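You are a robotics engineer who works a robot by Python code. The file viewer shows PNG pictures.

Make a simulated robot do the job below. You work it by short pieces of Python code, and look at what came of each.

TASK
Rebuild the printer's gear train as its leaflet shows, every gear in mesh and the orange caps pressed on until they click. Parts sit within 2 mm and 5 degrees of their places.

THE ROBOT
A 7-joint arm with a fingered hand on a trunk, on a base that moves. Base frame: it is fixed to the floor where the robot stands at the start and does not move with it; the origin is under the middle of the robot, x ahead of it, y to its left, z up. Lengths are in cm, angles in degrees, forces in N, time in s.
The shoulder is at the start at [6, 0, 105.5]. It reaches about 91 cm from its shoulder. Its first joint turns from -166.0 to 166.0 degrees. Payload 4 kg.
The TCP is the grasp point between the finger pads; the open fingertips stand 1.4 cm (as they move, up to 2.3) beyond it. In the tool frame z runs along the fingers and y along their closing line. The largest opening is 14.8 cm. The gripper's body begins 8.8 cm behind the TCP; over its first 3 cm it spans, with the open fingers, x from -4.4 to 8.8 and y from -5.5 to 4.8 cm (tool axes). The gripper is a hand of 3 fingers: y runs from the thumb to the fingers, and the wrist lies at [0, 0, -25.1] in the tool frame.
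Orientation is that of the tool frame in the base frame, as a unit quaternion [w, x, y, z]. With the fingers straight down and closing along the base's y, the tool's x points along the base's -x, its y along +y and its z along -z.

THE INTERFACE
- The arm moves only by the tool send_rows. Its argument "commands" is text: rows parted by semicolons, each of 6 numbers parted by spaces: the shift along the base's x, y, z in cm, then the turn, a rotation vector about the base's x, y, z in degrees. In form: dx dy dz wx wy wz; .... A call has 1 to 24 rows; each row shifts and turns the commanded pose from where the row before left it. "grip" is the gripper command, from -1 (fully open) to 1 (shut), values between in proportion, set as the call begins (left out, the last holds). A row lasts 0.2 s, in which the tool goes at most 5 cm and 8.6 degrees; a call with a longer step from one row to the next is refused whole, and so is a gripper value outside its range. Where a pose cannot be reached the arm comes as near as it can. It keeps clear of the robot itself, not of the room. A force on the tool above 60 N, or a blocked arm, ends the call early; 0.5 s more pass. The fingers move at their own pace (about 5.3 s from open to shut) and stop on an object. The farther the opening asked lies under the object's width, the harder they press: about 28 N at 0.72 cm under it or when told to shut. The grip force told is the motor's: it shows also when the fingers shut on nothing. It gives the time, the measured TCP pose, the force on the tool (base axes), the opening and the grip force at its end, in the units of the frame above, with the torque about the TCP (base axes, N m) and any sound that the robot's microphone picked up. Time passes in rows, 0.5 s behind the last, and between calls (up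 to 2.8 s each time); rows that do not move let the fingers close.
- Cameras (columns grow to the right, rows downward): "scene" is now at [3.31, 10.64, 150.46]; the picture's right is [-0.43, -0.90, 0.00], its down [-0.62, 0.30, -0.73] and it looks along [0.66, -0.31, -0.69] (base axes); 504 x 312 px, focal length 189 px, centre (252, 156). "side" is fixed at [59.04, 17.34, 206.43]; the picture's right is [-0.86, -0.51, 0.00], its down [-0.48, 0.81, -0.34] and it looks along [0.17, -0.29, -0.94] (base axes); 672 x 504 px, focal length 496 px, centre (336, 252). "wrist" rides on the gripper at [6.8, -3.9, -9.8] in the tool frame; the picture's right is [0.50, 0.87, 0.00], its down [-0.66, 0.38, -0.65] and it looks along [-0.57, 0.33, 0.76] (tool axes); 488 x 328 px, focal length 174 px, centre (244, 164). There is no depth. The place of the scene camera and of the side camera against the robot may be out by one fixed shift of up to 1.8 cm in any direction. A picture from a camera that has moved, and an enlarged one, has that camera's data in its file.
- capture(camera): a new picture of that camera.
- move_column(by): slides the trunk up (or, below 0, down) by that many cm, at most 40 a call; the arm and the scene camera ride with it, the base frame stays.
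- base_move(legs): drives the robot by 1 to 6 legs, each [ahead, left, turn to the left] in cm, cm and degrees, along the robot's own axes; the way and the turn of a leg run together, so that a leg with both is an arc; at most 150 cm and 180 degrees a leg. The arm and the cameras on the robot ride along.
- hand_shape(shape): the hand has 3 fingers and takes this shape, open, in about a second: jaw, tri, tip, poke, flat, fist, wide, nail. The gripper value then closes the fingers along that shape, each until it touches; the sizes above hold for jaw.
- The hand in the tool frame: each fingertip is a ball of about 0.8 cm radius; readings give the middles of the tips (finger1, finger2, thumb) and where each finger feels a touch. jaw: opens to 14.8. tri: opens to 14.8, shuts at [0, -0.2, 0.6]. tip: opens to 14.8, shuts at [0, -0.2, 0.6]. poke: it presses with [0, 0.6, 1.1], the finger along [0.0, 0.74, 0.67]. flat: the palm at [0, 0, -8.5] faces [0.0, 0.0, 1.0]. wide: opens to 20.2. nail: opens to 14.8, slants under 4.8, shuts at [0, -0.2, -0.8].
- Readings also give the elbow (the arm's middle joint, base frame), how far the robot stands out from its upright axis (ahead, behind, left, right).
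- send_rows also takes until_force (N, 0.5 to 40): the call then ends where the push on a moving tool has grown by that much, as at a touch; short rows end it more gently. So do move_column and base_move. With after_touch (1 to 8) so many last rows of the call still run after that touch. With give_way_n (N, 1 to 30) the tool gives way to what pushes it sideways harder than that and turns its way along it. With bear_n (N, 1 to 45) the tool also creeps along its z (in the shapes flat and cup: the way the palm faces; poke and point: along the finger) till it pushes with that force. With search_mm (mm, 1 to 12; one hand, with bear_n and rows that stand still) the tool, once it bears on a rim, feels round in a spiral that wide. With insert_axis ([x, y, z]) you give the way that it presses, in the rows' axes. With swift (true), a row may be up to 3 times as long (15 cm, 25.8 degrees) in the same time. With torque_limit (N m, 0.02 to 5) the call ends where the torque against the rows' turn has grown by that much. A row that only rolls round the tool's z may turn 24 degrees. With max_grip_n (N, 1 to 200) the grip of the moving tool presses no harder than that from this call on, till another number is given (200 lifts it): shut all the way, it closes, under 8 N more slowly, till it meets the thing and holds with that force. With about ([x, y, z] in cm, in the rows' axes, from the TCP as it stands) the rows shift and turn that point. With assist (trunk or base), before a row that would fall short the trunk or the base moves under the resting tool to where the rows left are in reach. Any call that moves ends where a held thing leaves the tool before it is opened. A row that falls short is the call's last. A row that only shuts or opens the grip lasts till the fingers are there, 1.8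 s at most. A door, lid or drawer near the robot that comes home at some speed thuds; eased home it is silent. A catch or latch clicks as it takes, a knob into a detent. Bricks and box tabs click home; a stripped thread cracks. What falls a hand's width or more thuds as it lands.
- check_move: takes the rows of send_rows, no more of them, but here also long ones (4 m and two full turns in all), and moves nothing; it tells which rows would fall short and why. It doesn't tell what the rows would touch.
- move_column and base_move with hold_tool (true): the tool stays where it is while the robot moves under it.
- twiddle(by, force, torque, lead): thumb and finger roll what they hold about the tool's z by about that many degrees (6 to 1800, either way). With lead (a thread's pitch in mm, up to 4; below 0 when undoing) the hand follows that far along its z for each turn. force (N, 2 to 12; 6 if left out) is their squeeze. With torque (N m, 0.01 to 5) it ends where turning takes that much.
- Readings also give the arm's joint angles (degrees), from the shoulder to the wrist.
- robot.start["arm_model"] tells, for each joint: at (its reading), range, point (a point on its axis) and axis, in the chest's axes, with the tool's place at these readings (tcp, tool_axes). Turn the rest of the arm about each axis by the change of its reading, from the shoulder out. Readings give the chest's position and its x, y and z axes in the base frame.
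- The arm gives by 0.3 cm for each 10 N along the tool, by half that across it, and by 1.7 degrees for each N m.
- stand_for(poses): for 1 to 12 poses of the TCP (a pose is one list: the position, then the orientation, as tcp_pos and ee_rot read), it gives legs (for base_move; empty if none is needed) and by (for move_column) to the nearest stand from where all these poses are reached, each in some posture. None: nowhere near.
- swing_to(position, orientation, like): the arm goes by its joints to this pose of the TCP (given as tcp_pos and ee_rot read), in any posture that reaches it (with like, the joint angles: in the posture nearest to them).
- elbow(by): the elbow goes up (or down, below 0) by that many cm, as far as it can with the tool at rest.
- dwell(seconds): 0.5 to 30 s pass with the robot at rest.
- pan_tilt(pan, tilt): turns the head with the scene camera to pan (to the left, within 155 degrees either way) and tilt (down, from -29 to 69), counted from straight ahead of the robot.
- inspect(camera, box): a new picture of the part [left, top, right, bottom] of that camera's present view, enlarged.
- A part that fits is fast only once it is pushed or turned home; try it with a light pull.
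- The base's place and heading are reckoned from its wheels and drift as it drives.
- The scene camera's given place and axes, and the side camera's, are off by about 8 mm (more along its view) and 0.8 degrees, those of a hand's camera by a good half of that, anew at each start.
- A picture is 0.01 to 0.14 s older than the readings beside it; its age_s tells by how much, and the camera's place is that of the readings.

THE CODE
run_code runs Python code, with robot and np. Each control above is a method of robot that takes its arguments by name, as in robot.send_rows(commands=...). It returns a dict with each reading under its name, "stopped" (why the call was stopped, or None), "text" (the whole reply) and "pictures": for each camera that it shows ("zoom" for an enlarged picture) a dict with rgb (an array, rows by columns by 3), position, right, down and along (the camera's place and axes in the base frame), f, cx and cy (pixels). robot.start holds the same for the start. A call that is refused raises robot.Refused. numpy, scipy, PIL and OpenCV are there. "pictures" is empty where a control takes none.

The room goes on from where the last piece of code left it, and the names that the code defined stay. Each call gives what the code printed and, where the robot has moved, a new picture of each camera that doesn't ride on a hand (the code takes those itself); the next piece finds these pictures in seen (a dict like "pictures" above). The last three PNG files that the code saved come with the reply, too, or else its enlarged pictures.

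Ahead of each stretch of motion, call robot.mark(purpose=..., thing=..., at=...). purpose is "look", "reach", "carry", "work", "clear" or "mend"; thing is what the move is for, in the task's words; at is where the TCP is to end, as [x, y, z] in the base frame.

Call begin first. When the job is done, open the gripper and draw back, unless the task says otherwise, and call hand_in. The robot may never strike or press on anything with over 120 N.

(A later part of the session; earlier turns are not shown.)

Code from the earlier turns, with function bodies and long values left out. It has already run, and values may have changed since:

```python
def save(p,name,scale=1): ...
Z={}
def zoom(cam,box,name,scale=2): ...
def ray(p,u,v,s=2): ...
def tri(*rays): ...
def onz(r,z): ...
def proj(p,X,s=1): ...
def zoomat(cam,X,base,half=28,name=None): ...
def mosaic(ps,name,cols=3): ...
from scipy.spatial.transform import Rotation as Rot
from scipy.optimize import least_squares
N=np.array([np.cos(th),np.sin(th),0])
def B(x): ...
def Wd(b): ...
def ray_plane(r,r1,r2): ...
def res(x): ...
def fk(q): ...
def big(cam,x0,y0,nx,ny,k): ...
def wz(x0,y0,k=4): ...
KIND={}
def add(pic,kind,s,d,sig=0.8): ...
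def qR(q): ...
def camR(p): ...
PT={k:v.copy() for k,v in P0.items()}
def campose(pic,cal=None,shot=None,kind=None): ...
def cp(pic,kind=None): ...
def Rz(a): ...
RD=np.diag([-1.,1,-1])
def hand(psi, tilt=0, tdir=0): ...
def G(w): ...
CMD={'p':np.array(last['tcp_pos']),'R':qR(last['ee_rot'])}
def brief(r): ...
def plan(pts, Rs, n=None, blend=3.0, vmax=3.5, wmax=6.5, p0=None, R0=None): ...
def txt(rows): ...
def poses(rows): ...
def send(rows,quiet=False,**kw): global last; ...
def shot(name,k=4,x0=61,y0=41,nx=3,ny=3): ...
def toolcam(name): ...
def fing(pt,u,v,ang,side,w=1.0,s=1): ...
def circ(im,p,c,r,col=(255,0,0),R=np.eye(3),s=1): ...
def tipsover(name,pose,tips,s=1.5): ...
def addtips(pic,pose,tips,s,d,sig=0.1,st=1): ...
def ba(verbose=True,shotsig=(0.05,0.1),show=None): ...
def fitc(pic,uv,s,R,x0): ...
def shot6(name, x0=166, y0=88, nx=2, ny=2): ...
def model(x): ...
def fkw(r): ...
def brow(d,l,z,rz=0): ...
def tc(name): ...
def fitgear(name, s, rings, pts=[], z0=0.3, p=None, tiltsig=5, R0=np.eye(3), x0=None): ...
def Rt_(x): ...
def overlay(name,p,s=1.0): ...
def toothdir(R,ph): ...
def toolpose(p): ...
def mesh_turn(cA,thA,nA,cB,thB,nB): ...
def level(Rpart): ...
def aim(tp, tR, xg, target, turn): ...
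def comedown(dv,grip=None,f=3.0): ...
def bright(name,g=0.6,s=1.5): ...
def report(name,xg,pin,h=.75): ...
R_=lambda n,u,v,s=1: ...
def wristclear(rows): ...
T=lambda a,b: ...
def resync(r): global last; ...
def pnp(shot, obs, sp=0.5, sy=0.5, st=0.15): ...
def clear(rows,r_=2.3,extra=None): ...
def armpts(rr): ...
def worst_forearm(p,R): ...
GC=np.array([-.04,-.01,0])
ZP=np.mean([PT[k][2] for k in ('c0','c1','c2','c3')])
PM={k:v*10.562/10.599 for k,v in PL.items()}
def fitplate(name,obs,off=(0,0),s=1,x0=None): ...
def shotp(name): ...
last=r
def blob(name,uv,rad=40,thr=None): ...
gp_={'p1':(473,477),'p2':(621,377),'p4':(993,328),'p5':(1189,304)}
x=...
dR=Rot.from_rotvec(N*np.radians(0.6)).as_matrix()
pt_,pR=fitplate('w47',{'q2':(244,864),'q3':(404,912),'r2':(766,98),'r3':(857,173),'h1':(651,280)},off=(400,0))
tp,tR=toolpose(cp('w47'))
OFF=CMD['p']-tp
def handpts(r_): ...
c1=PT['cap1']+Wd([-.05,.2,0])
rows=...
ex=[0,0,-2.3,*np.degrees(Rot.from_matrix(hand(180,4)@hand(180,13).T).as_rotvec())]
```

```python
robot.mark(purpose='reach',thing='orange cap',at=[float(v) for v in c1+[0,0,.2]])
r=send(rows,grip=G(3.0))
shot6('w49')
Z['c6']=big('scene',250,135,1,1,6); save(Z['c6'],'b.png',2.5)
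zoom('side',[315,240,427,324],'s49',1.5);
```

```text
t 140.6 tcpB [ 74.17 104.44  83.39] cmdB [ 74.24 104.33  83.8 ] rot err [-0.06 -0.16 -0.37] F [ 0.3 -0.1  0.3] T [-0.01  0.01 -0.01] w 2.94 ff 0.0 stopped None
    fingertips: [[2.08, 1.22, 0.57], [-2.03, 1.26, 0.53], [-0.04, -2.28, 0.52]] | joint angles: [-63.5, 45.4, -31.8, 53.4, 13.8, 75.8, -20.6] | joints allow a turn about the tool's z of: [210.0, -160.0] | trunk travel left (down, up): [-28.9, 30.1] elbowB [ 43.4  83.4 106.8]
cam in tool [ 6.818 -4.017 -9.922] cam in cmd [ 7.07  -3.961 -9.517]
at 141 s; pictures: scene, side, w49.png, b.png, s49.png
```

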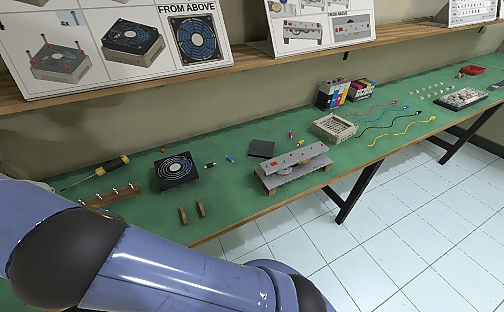

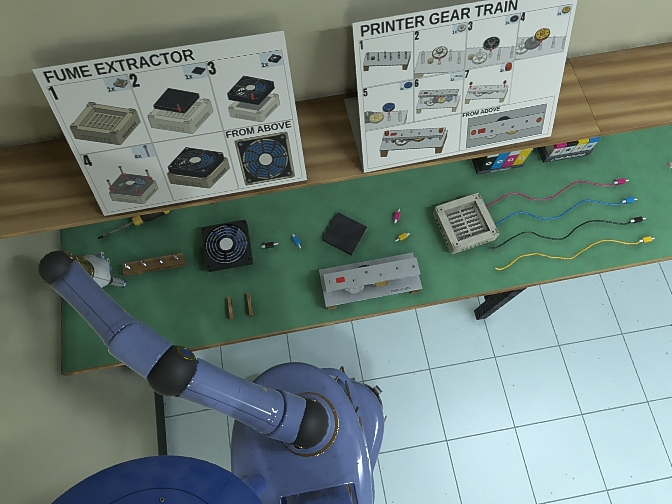

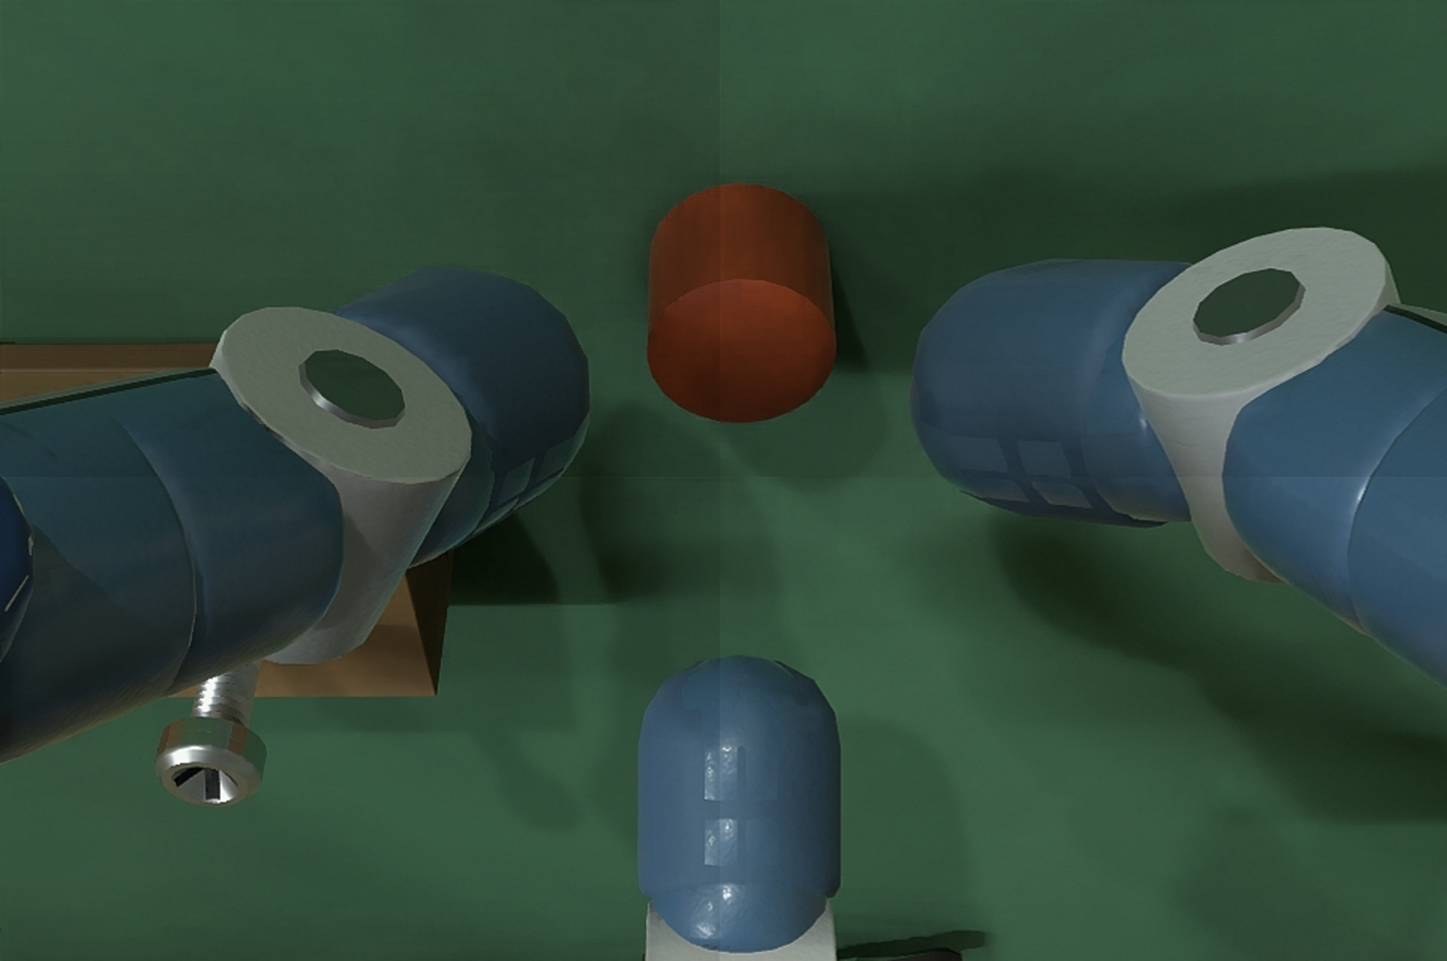

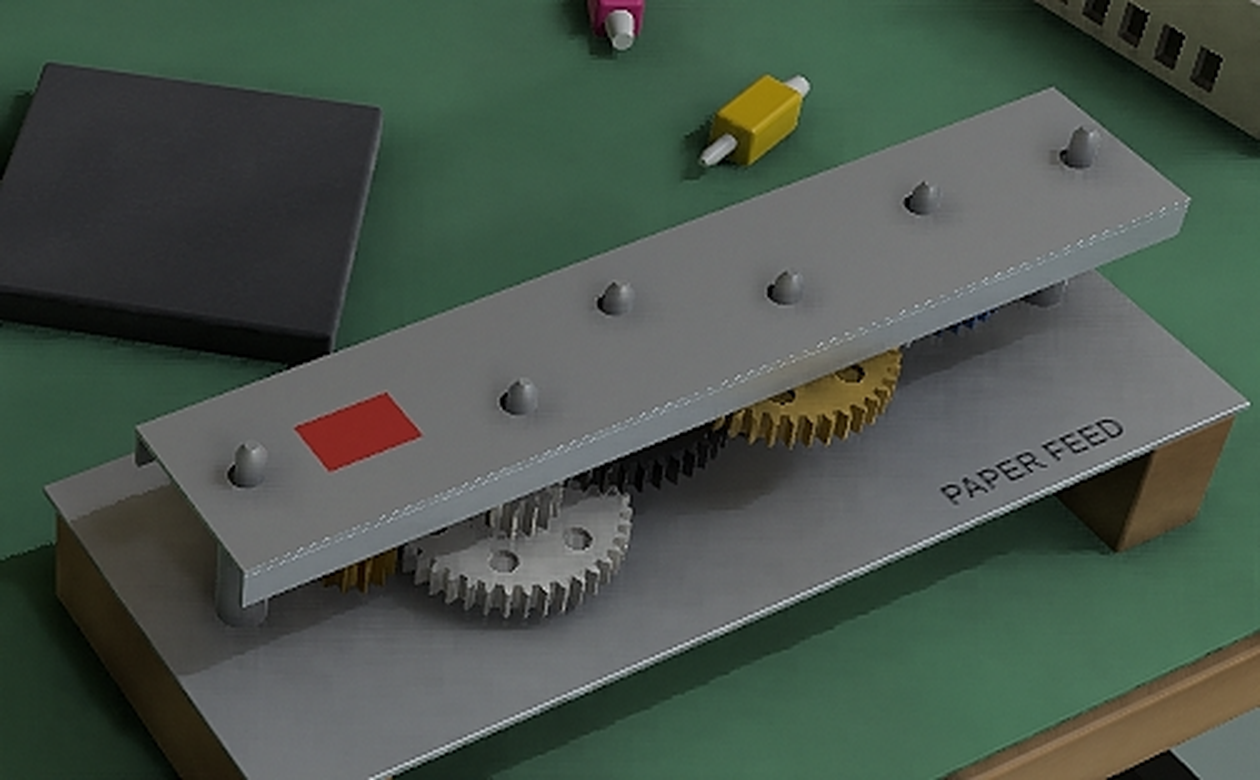

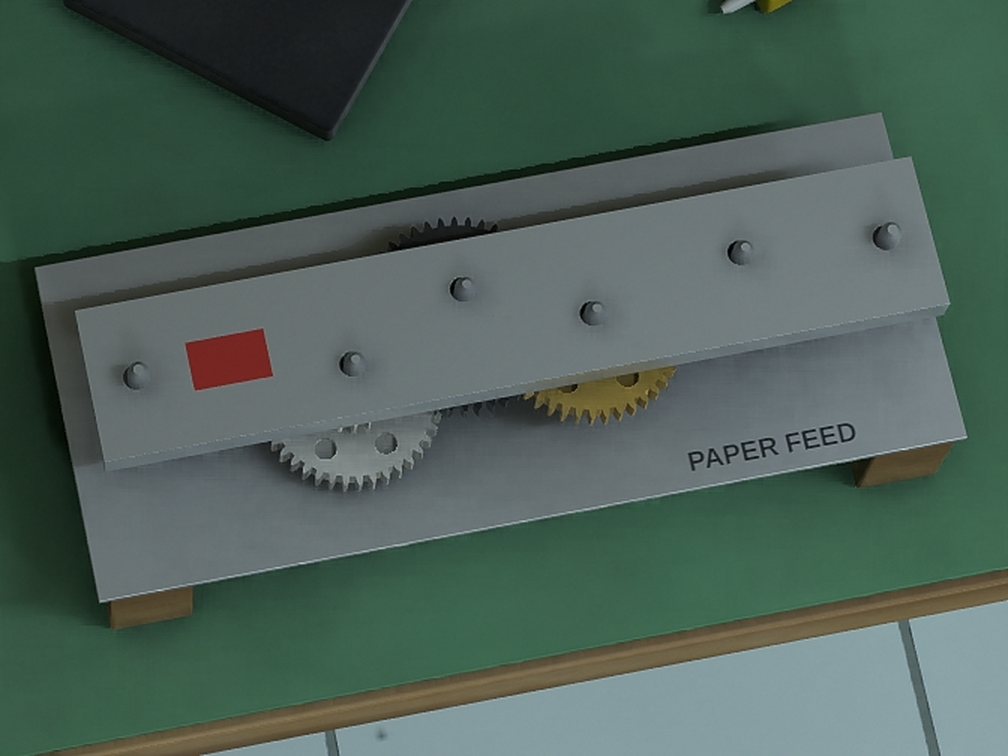

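```python
def fitcap(name,top,bot,Rup,dia=1.6,h=None,s=1.5,tiltsig=.3,z0=1):
    p=tc(name)
    def f(x):
        R=Rup@Rot.from_rotvec(np.radians([x[3],x[4],0])).as_matrix(); out=[]
        for l,hh in ((top,0),(bot,x[5])):
            for uv in l:
                o,d=ray(p,*uv,s); out.append((np.linalg.norm(onz((R.T@(o-x[:3]),R.T@d),hh)[:2])-dia/2)*120)
        return out+[x[3]/tiltsig,x[4]/tiltsig,(x[5]-(h or 1.2))/(.005 if h else 1)]
    q=least_squares(f,[0,0,z0,0,0,1.2]); sd=np.sqrt(np.diag(np.linalg.pinv(q.jac.T@q.jac))); print('cap top in tool',q.x[:3],'tilt',q.x[3:5].round(1),'h',q.x[5].round(3),'rms',np.sqrt(np.mean(q.fun**2)).round(2),'sd',sd.round(2)); return q.x
Rup=CMD['R'].T@hand(180)
for dia in (1.5,1.6):
    x=fitcap('w49',[(647,350),(836,352),(741,279),(741,423),(675,402),(808,402),(675,300),(808,301)],[(741,183),(700,192),(782,192),(670,212),(812,214)],Rup,dia); print(B(np.array(last['tcp_pos'])+CMD['R']@x[:3]), B(Z['w49']['position']-CMD['R']@[6.82,-3.94,-9.74]+CMD['R']@x[:3]))
print('dia from side',98/7941.5*((PT['cap1']-cp('h')['position'])@cp('h')['along']))
print('block corner',B(onz(ray(cp('w49'),450,602,1.5),80.05)))
```

```text
cap top in tool [ 0.874 -0.502  1.415] tilt [-0.1  0.1] h 1.185 rms 0.61 sd [0.02 0.01 0.05 0.26 0.26 0.02]
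[ 73.504 104.438  81.785] [ 73.405 104.443  81.926]
cap top in tool [ 5.25  -3.55  -9.607] tilt [-0. -0.] h 0.0 rms 0.3 sd [18.4  46.81  1.73  0.3   0.3   0.01]
[ 65.847 103.987  91.329] [ 65.748 103.991  91.47 ]
dia from side 1.5940186746554657
block corner [ 78.921 101.077  80.05 ]
at 141 s; pictures: none, as the robot has not moved
```

```python
def fitcap(name,top,bot,Rup,dia=1.6,h=None,s=1.5,tiltsig=.3,z0=1):
    p=tc(name)
    def f(x):
        R=Rup@Rot.from_rotvec(np.radians([x[3],x[4],0])).as_matrix(); out=[]
        for l,hh in ((top,0),(bot,x[5])):
            for uv in l:
                o,d=ray(p,*uv,s); out.append((np.linalg.norm(onz((R.T@(o-x[:3]),R.T@d),hh)[:2])-dia/2)*1500/np.linalg.norm(x[:3]-o))
        return out+[x[3]/tiltsig,x[4]/tiltsig,(x[5]-(h or 1.2))/(.005 if h else 1)]
    c=np.mean(top,axis=0); o,d=ray(p,*c,s)
    q=least_squares(f,[*onz((o,d),z0),0,0,1.25],bounds=([-4,-4,-3,-40,-40,.5],[4,4,9,40,40,2])); sd=np.sqrt(np.diag(np.linalg.pinv(q.jac.T@q.jac))); print('cap top in tool',q.x[:3],'tilt',q.x[3:5].round(1),'h',q.x[5].round(3),'rms',np.sqrt(np.mean(q.fun**2)).round(2),'sd',sd.round(2)); return q.x
x=fitcap('w49',[(647,350),(836,352),(741,279),(741,423),(675,402),(808,402),(675,300),(808,301)],[(741,183),(700,192),(782,192),(670,212),(812,214)],Rup,z0=2)
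assert abs(x[2]-2.16)<.15
top_=CMD['p']+CMD['R']@x[:3]; Rn=hand(180,4)
tgt=top_+[0,0,-x[5]+1.15]-Rn@(GC+[0,0,.58]); print(B(tgt))
rows=np.vstack([plan([tgt],[Rn],n=6),[brow(0,0,-.1)]*6]); clear(rows[:6],2.3)
r=send(rows,until_force=2.0)
shot6('w50');
```

```text
cap top in tool [ 0.533 -0.28   2.163] tilt [-0.1  0.1] h 1.264 rms 0.6 sd [0.02 0.02 0.05 0.26 0.27 0.02]
[ 74.07  104.387  82.02 ]
{'screws': 1.3, 'bench': 0.5} shelf [3.6, 3.1, 2.3, 1.6, 1.3, 1.3]
t 143.3 tcpB [ 74.09 104.62  81.54] cmdB [ 74.07 104.39  81.42] rot err [-0.1  -0.43 -0.11] F [0.  0.5 0.8] T [-0.03  0.04 -0.02] w 2.99 ff 0.1 stopped stopped in row 11: the force on the tool changed by as much as was asked; the commanded pose now lies on the row's line, as far along as the tool got
    fingertips: [[1.94, 1.13, 0.64], [-2.03, 1.26, 0.53], [-0.04, -2.28, 0.52]] | touch: [[2.05, 0.67, 1.44], -, [0.43, -2.55, 1.49]] | joint angles: [-56.6, 51.9, -27.4, 42.2, 18.6, 86.0, -21.9] | joints allow a turn about the tool's z of: [200.0, -160.0] | trunk travel left (down, up): [-28.9, 30.1] | stopped in row 11: the force on the tool changed by as much as was asked; the commanded pose now lies on the row's line, as far along as the tool got elbowB [ 47.4  83.6 103.6]
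cam in tool [ 6.891 -4.031 -9.815] cam in cmd [ 6.891 -4.031 -9.815]
at 143 s; pictures: scene, side, w50.png
```

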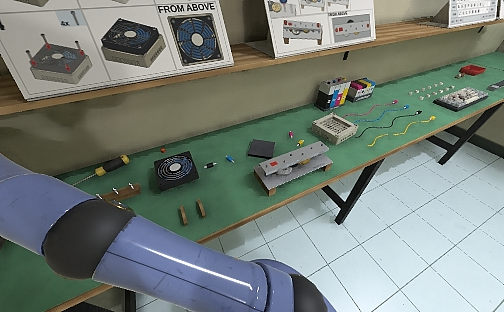

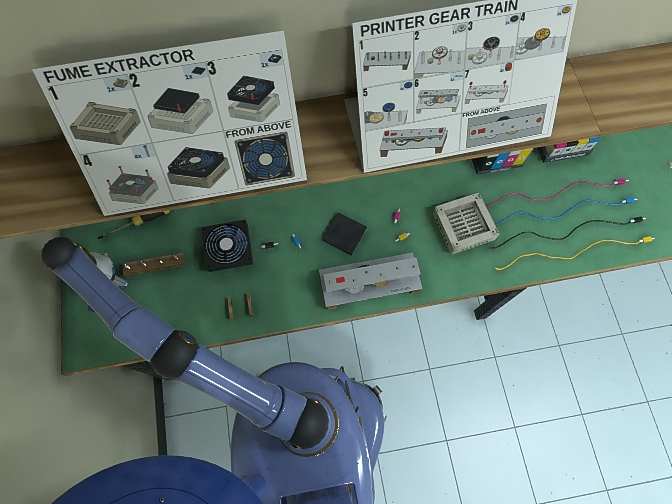

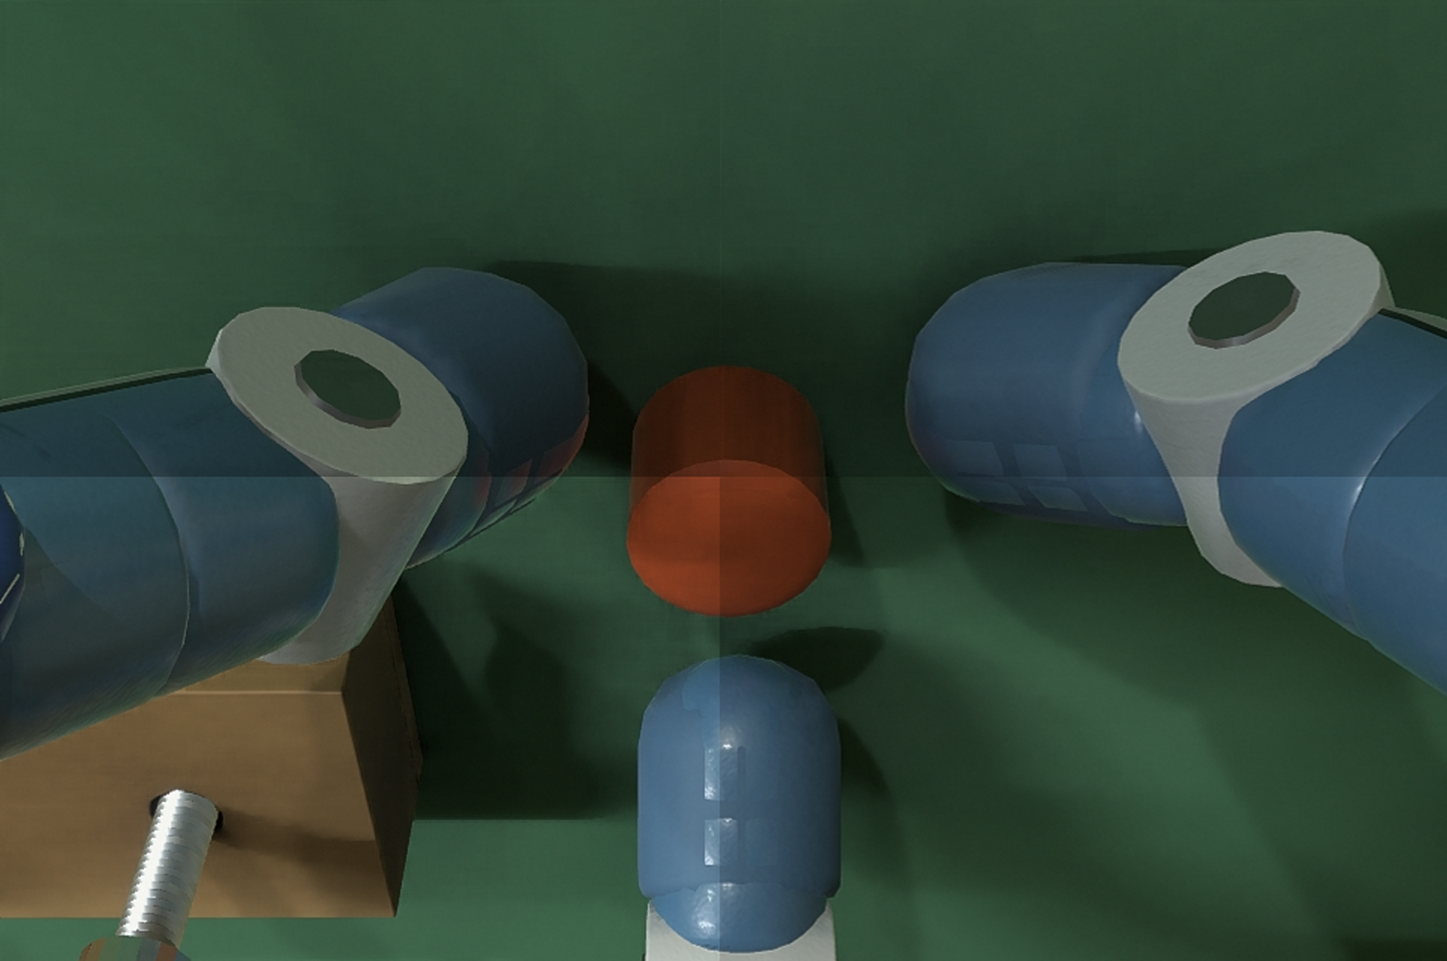

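```python
Rup=CMD['R'].T@hand(180)
x=fitcap('w50',[(627,538),(831,538),(729,460),(729,617),(657,594),(801,594),(657,483),(801,483)],[(727,365),(680,376),(775,377)],Rup,z0=.3)
dv=CMD['R']@(x[:3]+Rup[:,2]*.35-GC-[0,0,.58]); print(B(dv)); dv[2]=0.02
assert np.linalg.norm(dv)<.35
r=send([[*dv,0,0,0]]+[brow(0,0,0)]*4,grip=1,max_grip_n=7)
robot.mark(purpose='carry',thing='orange cap',at=[float(v) for v in (*PT['p0'][:2],89.4)])
if r['finger_force']>4 and r['grip_width']>1.1:
    ax=np.degrees(Rot.from_matrix(hand(180,5)@hand(180,4).T).as_rotvec())
    r=send([[*Wd([d_,0,z]),*(ax*a)] for d_,z,a in [(0,.08,0),(0,.12,0),(-.1,.2,.5),(-.3,.3,1),(-.4,.3,1)]])
shot6('w51');
```

```text
cap top in tool [-0.077 -0.066  0.304] tilt [0. 0.] h 1.261 rms 0.51 sd [0.03 0.02 0.04 0.27 0.27 0.02]
[-0.018 -0.066 -0.074]
t 145.2 tcpB [ 74.13 104.43  81.64] cmdB [ 74.07 104.55  81.56] rot err [0. 0. 0.] F [ 0.1 -0.2  0.3] T [0.01 0.01 0.01] w 1.2 ff 6.9 stopped None
    mean force: [-0.08, -0.21, 0.21] | fingertips: [[1.05, 0.54, 0.6], [-1.31, 0.65, 0.45], [0.03, -1.22, 0.61]] | touch: [[0.6, 0.43, 0.58], [-0.74, 0.46, 0.49], [-0.1, -0.85, 0.61]] | joint angles: [-56.5, 51.7, -27.5, 42.4, 18.5, 85.9, -22.0] | joints allow a turn about the tool's z of: [200.0, -160.0] | trunk travel left (down, up): [-28.9, 30.1] elbowB [ 47.5  83.5 103.8]
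t 146.7 tcpB [ 73.16 104.48  82.69] cmdB [ 73.27 104.55  82.56] rot err [ 0.26  0.21 -0.13] F [-0.6  0.  -0.1] T [-0.05  0.03  0.  ] w 1.2 ff 6.8 stopped None
    fingertips: [[1.05, 0.54, 0.6], [-1.31, 0.65, 0.45], [0.03, -1.22, 0.61]] | touch: [[0.6, 0.43, 0.49], [-0.73, 0.53, 0.54], [-0.12, -0.85, 0.63]] | joint angles: [-59.7, 47.7, -28.5, 48.9, 16.7, 81.9, -21.5] | joints allow a turn about the tool's z of: [200.0, -160.0] | trunk travel left (down, up): [-28.9, 30.1] elbowB [ 45.5  83.4 105.9]
cam in tool [ 6.868 -4.024 -9.657] cam in cmd [ 6.873 -4.13  -9.828]
at 147 s; pictures: scene, side, w51.png
```

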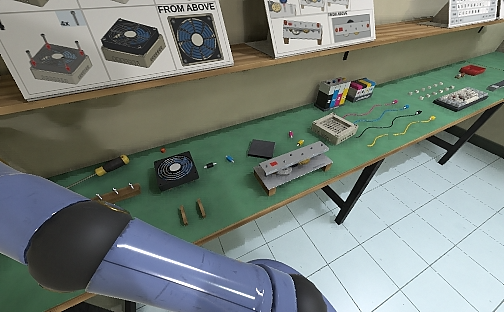

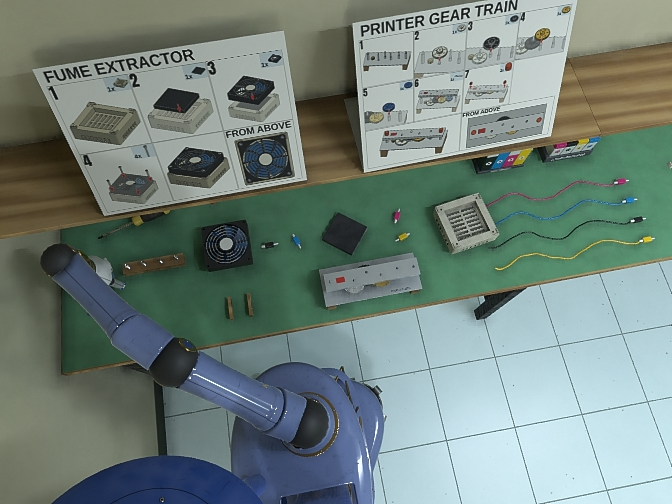

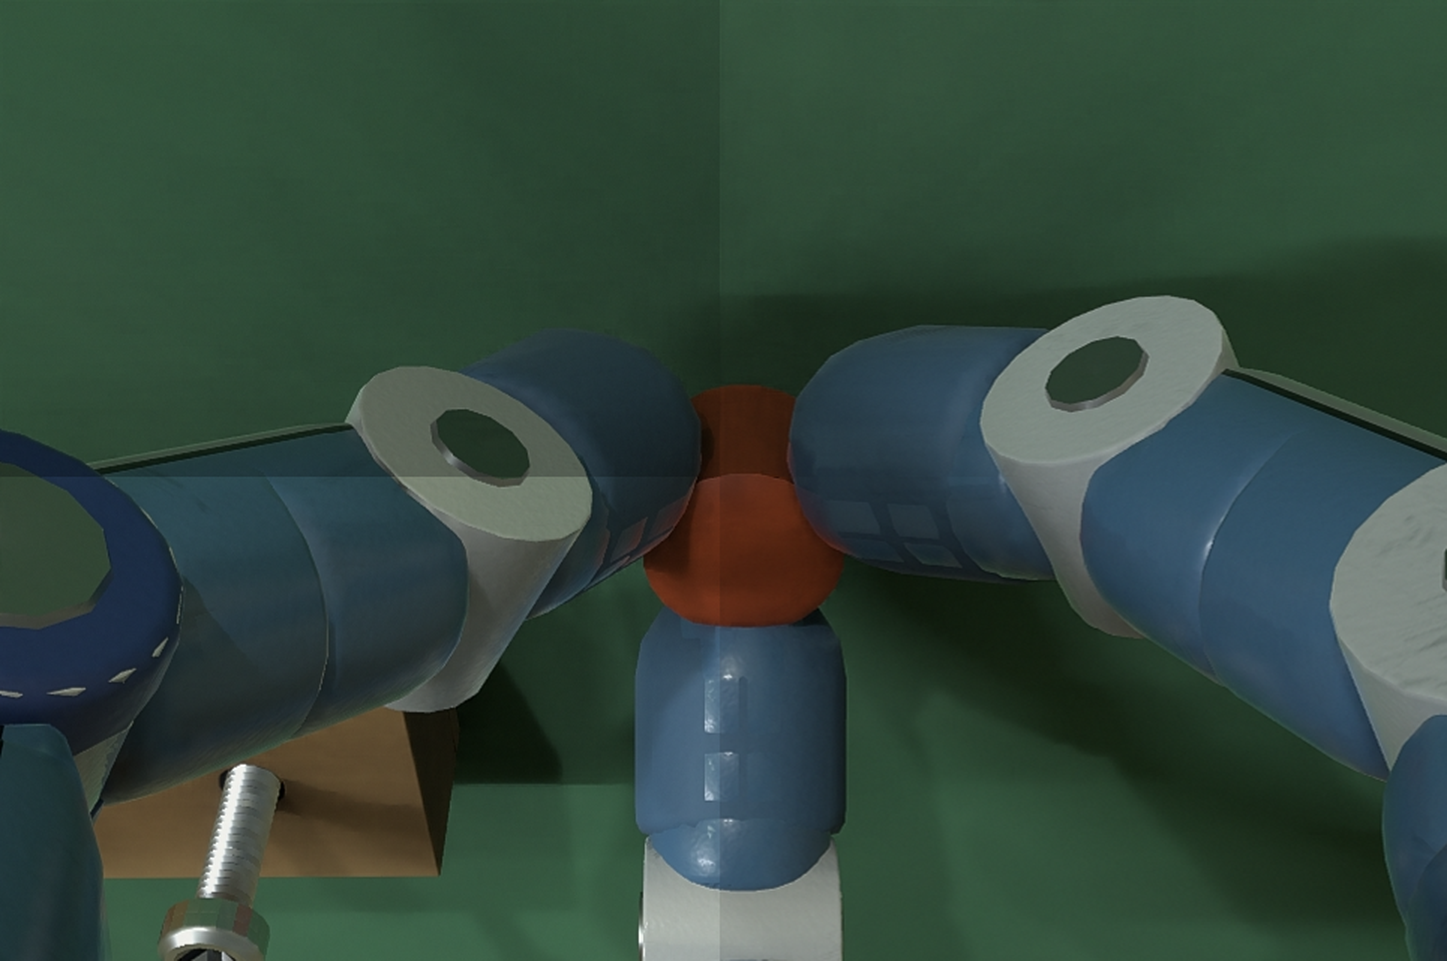

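```python
xc=fitcap('w51',[(744,473),(700,482),(790,483),(644,563),(660,595),(700,619),(744,626),(790,619),(826,597),(843,563)],[(742,385),(700,394),(790,396)],np.eye(3),h=1.26,tiltsig=10,z0=.3)
Rn=hand(180); tgt=PT['p0']+Wd([.17,.2,1.26+1.9])-Rn@xc[:3]
rows=plan([Wd([69,102,84.3]),Wd([65,90,87.5]),Wd([61.5,58,92.8]),tgt],[None,hand(180,4),Rn,None],vmax=3.6,blend=3); print(len(rows)); clear(rows,1.4)
r=send(rows)
shot6('w52',x0=126,y0=40,nx=3,ny=3); shot6('w53'); KIND['w53']=KIND['w52']
```

```text
cap top in tool [-0.262  0.187  0.54 ] tilt [0.6 3.4] h 1.256 rms 1.42 sd [0.02 0.01 0.03 0.61 0.44 0.  ]
20
{'pins': 2.3, 'screws': 1.5, 'bench': 1.3} shelf [2.9, 3.8, 5.4, 6.4, 7.2, 8.1, 8.7, 8.9, 9.0, 9.1, 9.3, 9.5, 9.7, 10.0, 10.2, 10.4, 10.6, 10.8, 11.0, 11.0]
t 151.0 tcpB [60.85 48.96 92.57] cmdB [60.91 49.04 92.46] rot err [0.23 0.04 0.06] F [ 0.1  0.1 -0.4] T [-0.03 -0.03 -0.04] w 1.27 ff 7.0 stopped None
    fingertips: [[1.1, 0.68, 0.59], [-1.26, 0.79, 0.49], [0.0, -1.39, 0.5]] | touch: [[0.62, 0.36, 0.58], [-0.82, 0.44, 0.5], [-0.06, -0.73, 0.58]] | joint angles: [-53.7, -13.7, -63.1, 104.3, -12.2, 82.4, -67.7] | joints allow a turn about the tool's z of: [250.0, -150.0] | trunk travel left (down, up): [-28.9, 30.1] elbowB [ 28.7  54.  118.3]
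cam in tool [ 6.828 -4.049 -9.705] cam in cmd [ 6.809 -4.177 -9.823]
cam in tool [ 6.828 -4.049 -9.705] cam in cmd [ 6.809 -4.177 -9.823]
at 151 s; pictures: scene, side, w52.png, w53.png
```

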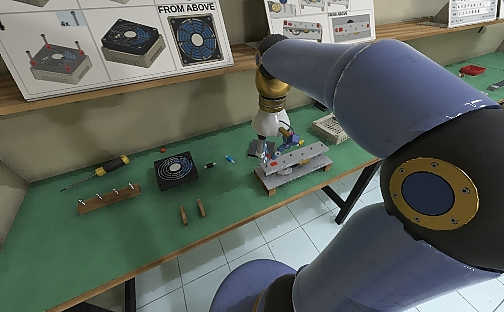

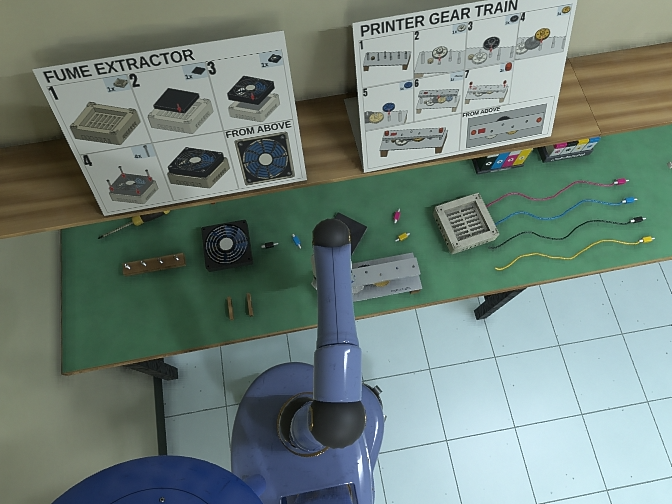

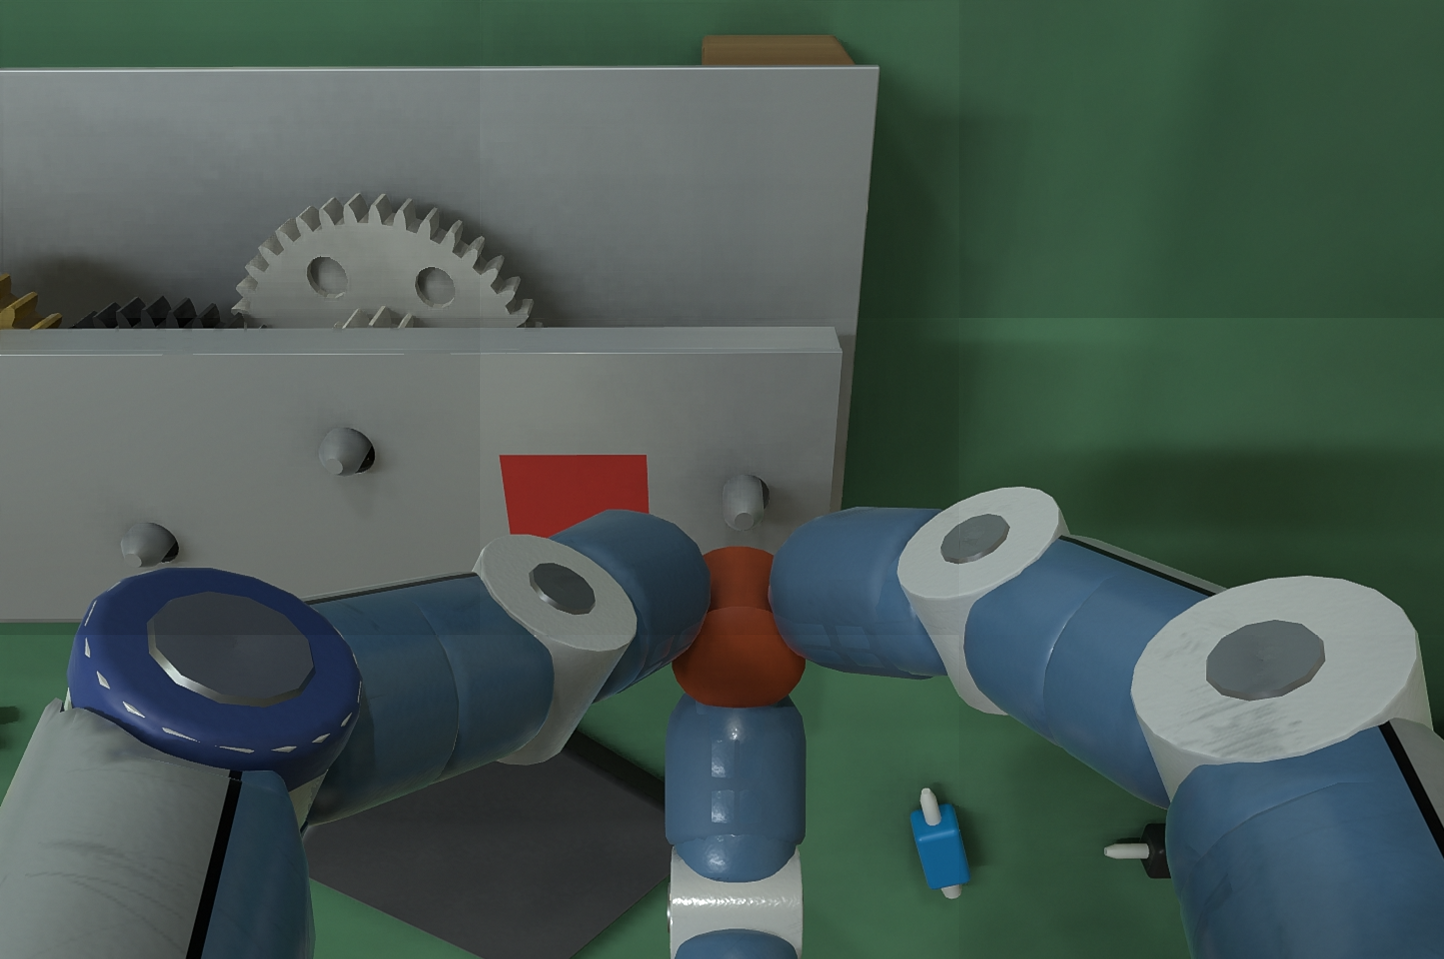

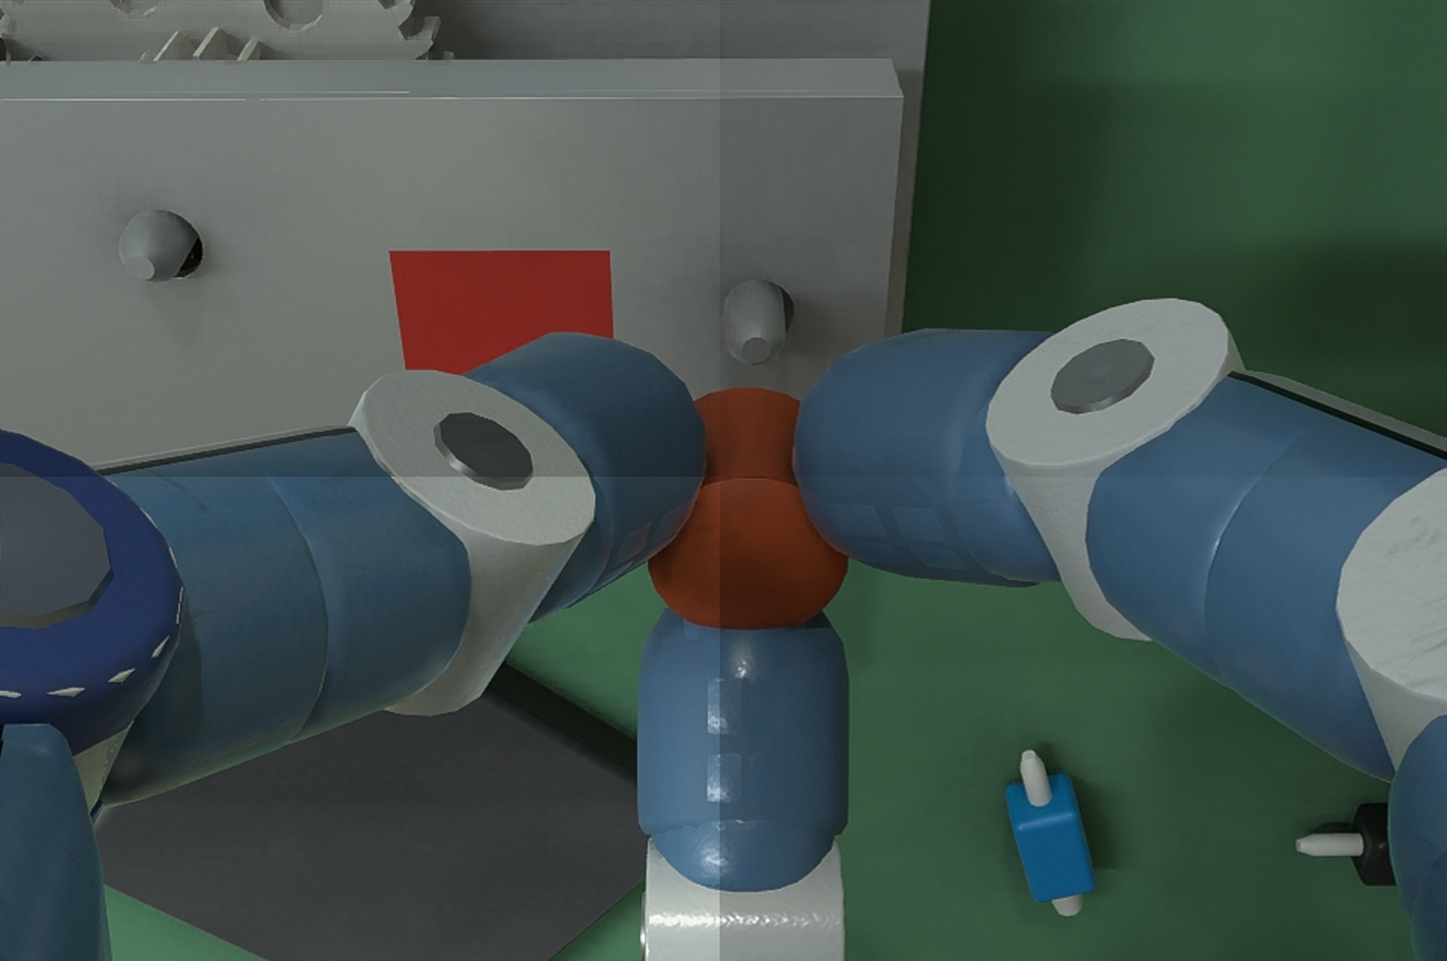

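```python
pnp('w52',[('w52',1,{'c1':(879,68),'p1':(335,465),'p2':(133,560),'p0':(743,520)},.8),('w53',1.5,{'p1':(142,267),'p0':(754,349)},.6)],sp=.3,sy=.3)
tp,tR=toolpose(cp('w52')); print(B(tp),B(CMD['p']),'post in tool',tR.T@(PT['p0']-tp))
for nm in ('w49','w50','w51','w53'):
    a=Z[nm]['rgb'].astype(float); m=(a[...,0]-a[...,1])/(a[...,0]+a[...,1]+1); 
    v0={'w49':234,'w50':358,'w51':374,'w53':376}[nm]; out=[]
    for v in range(v0-6,v0+13,3):
        row=(a[v,400:600,0]-a[v,400:600,1]); i=np.where(m[v,400:600]>.15)[0]
        l=i[0]; rr_=i[-1]
        fl=np.clip((row[l-4:l+4]-row[l-4])/(row[l+3]-row[l-4]),0,1).sum(); fr=np.clip((row[rr_-3:rr_+5]-row[rr_+4])/(row[rr_-3]-row[rr_+4]),0,1).sum()
        out.append(round(float((rr_-3+fr)-(l+4-fl)),1))
    print(nm,out)
C4=seen['scene']; p=zoomat('scene',PT['p0']+[0,0,1.5],C4,28,'c53'); KIND['c53']=('scene',1,'c53'); save(p,'b.png',2.5)
p=robot.inspect(camera='wrist',box=[229,125,269,165])['pictures']['zoom']; Z['w53z']=p; KIND['w53z']=KIND['w52']; bright('w53z',.7,2.5)
```

```text
pnp shift [-0.041 -0.079  0.078] turn [-0.065 -0.13  -0.321] res [-1.3  0.8 -1.5  0.3  1.3 -0.7  0.7  0.5 -1.1 -0.7  1.8  0.1]
[60.751 48.649 92.689] [60.907 49.036 92.457] post in tool [-0.15   0.337  3.932]
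w49 [125.5, 126.0, 126.1, 125.5, 124.8, 123.0, 121.7]
w50 [134.7, 135.5, 136.1, 136.1, 135.3, 133.8, 132.2]
w51 [135.0, 132.4, 133.2, 133.1, 131.5, 129.2, 126.8]
w53 [129.8, 132.5, 132.9, 133.0, 131.2, 128.7, 126.4]
at 151 s; pictures: b.png, w53z.png
```

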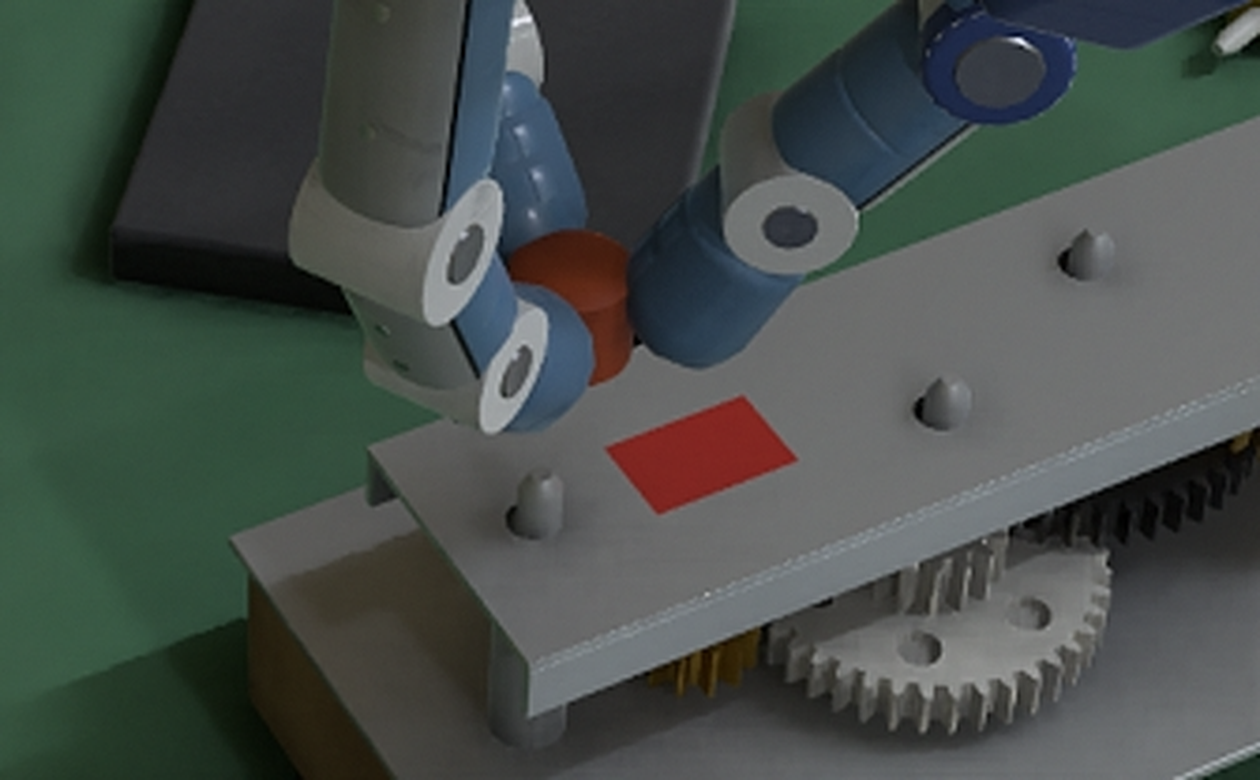

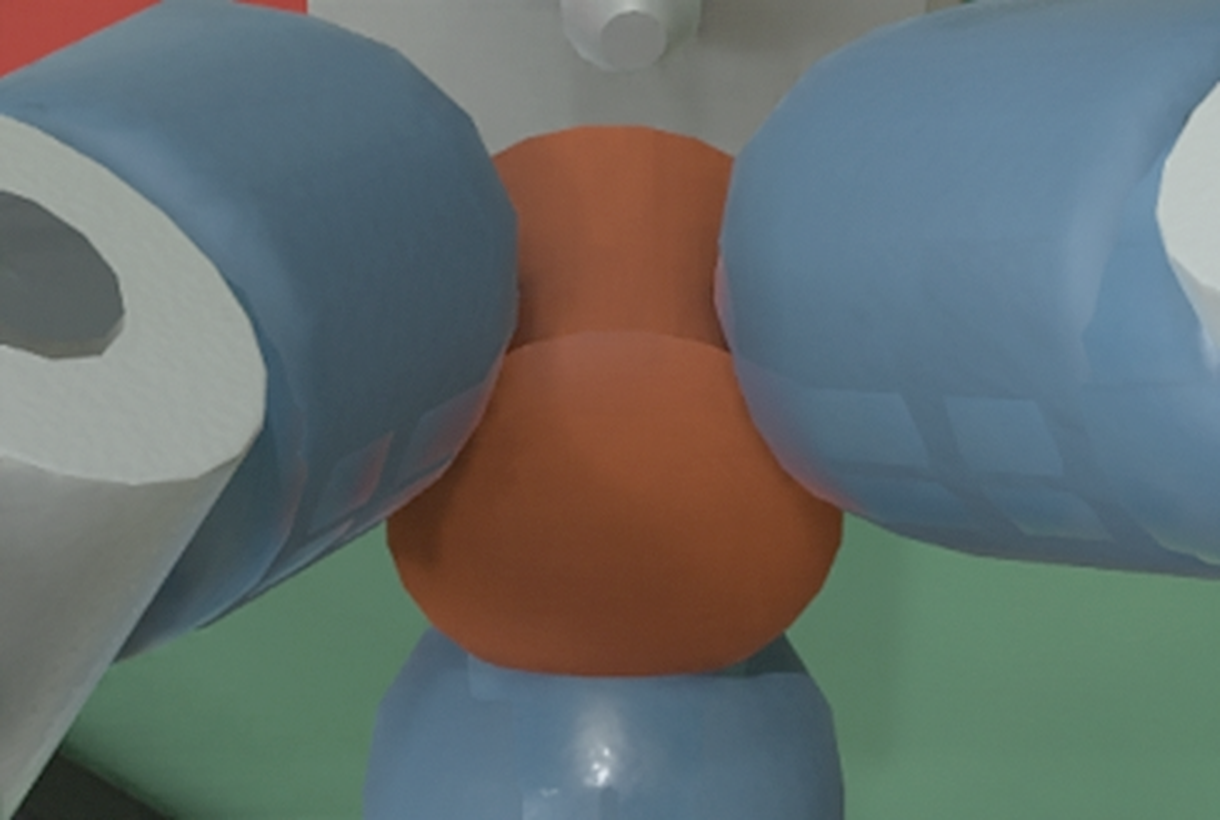

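```python
print(B(CMD['p']), CMD['R'])
print(last['text'])
```

```text
[60.907 49.036 92.457] [[-0.204  0.979  0.   ]
 [ 0.979  0.204  0.   ]
 [-0.     0.    -1.   ]]
t: 151.0
tcp_pos: [77.06, -12.73, 92.57]
ee_rot: [0.0, 0.63, 0.776, 0.002]
contact_force: [0.1, 0.0, -0.4]
torque: [-0.04, 0.0, -0.04]
grip_width: 1.27
finger_force: 7.0
shape: jaw
fingertips: [[1.1, 0.68, 0.59], [-1.26, 0.79, 0.49], [0.0, -1.39, 0.5]]
touch: [[0.62, 0.36, 0.58], [-0.82, 0.44, 0.5], [-0.06, -0.73, 0.58]]
joint angles: [-53.7, -13.7, -63.1, 104.3, -12.2, 82.4, -67.7]
elbow: [59.4, 14.57, 118.3]
joints allow a turn about the tool's z of: [250.0, -150.0]
trunk travel left (down, up): [-28.9, 30.1]
robot x, y, heading: [61.58, 23.31, -49.0]
stands out: [42.8, 34.3, 30.6, 31.9]
chest position: [61.5, 22.83, 85.43]
chest axes: [[0.6575, -0.7534, 0.0], [0.7534, 0.6575, 0.0], [0.0, 0.0, 1.0]]
head pan, tilt: [-25.5, 43.4]
at 151 s; pictures: none, as the robot has not moved
```

```python
shot6('w54',166,88,2,3)
p=big('scene',250,135,1,1,6); Z['c54']=p; save(p,'c54.png',2.5)
zoom('side',[315,240,427,324],'s54',2)
```

```text
cam in tool [ 6.828 -4.049 -9.705] cam in cmd [ 6.809 -4.177 -9.823]
at 151 s; pictures: w54.png, c54.png, s54.png
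```

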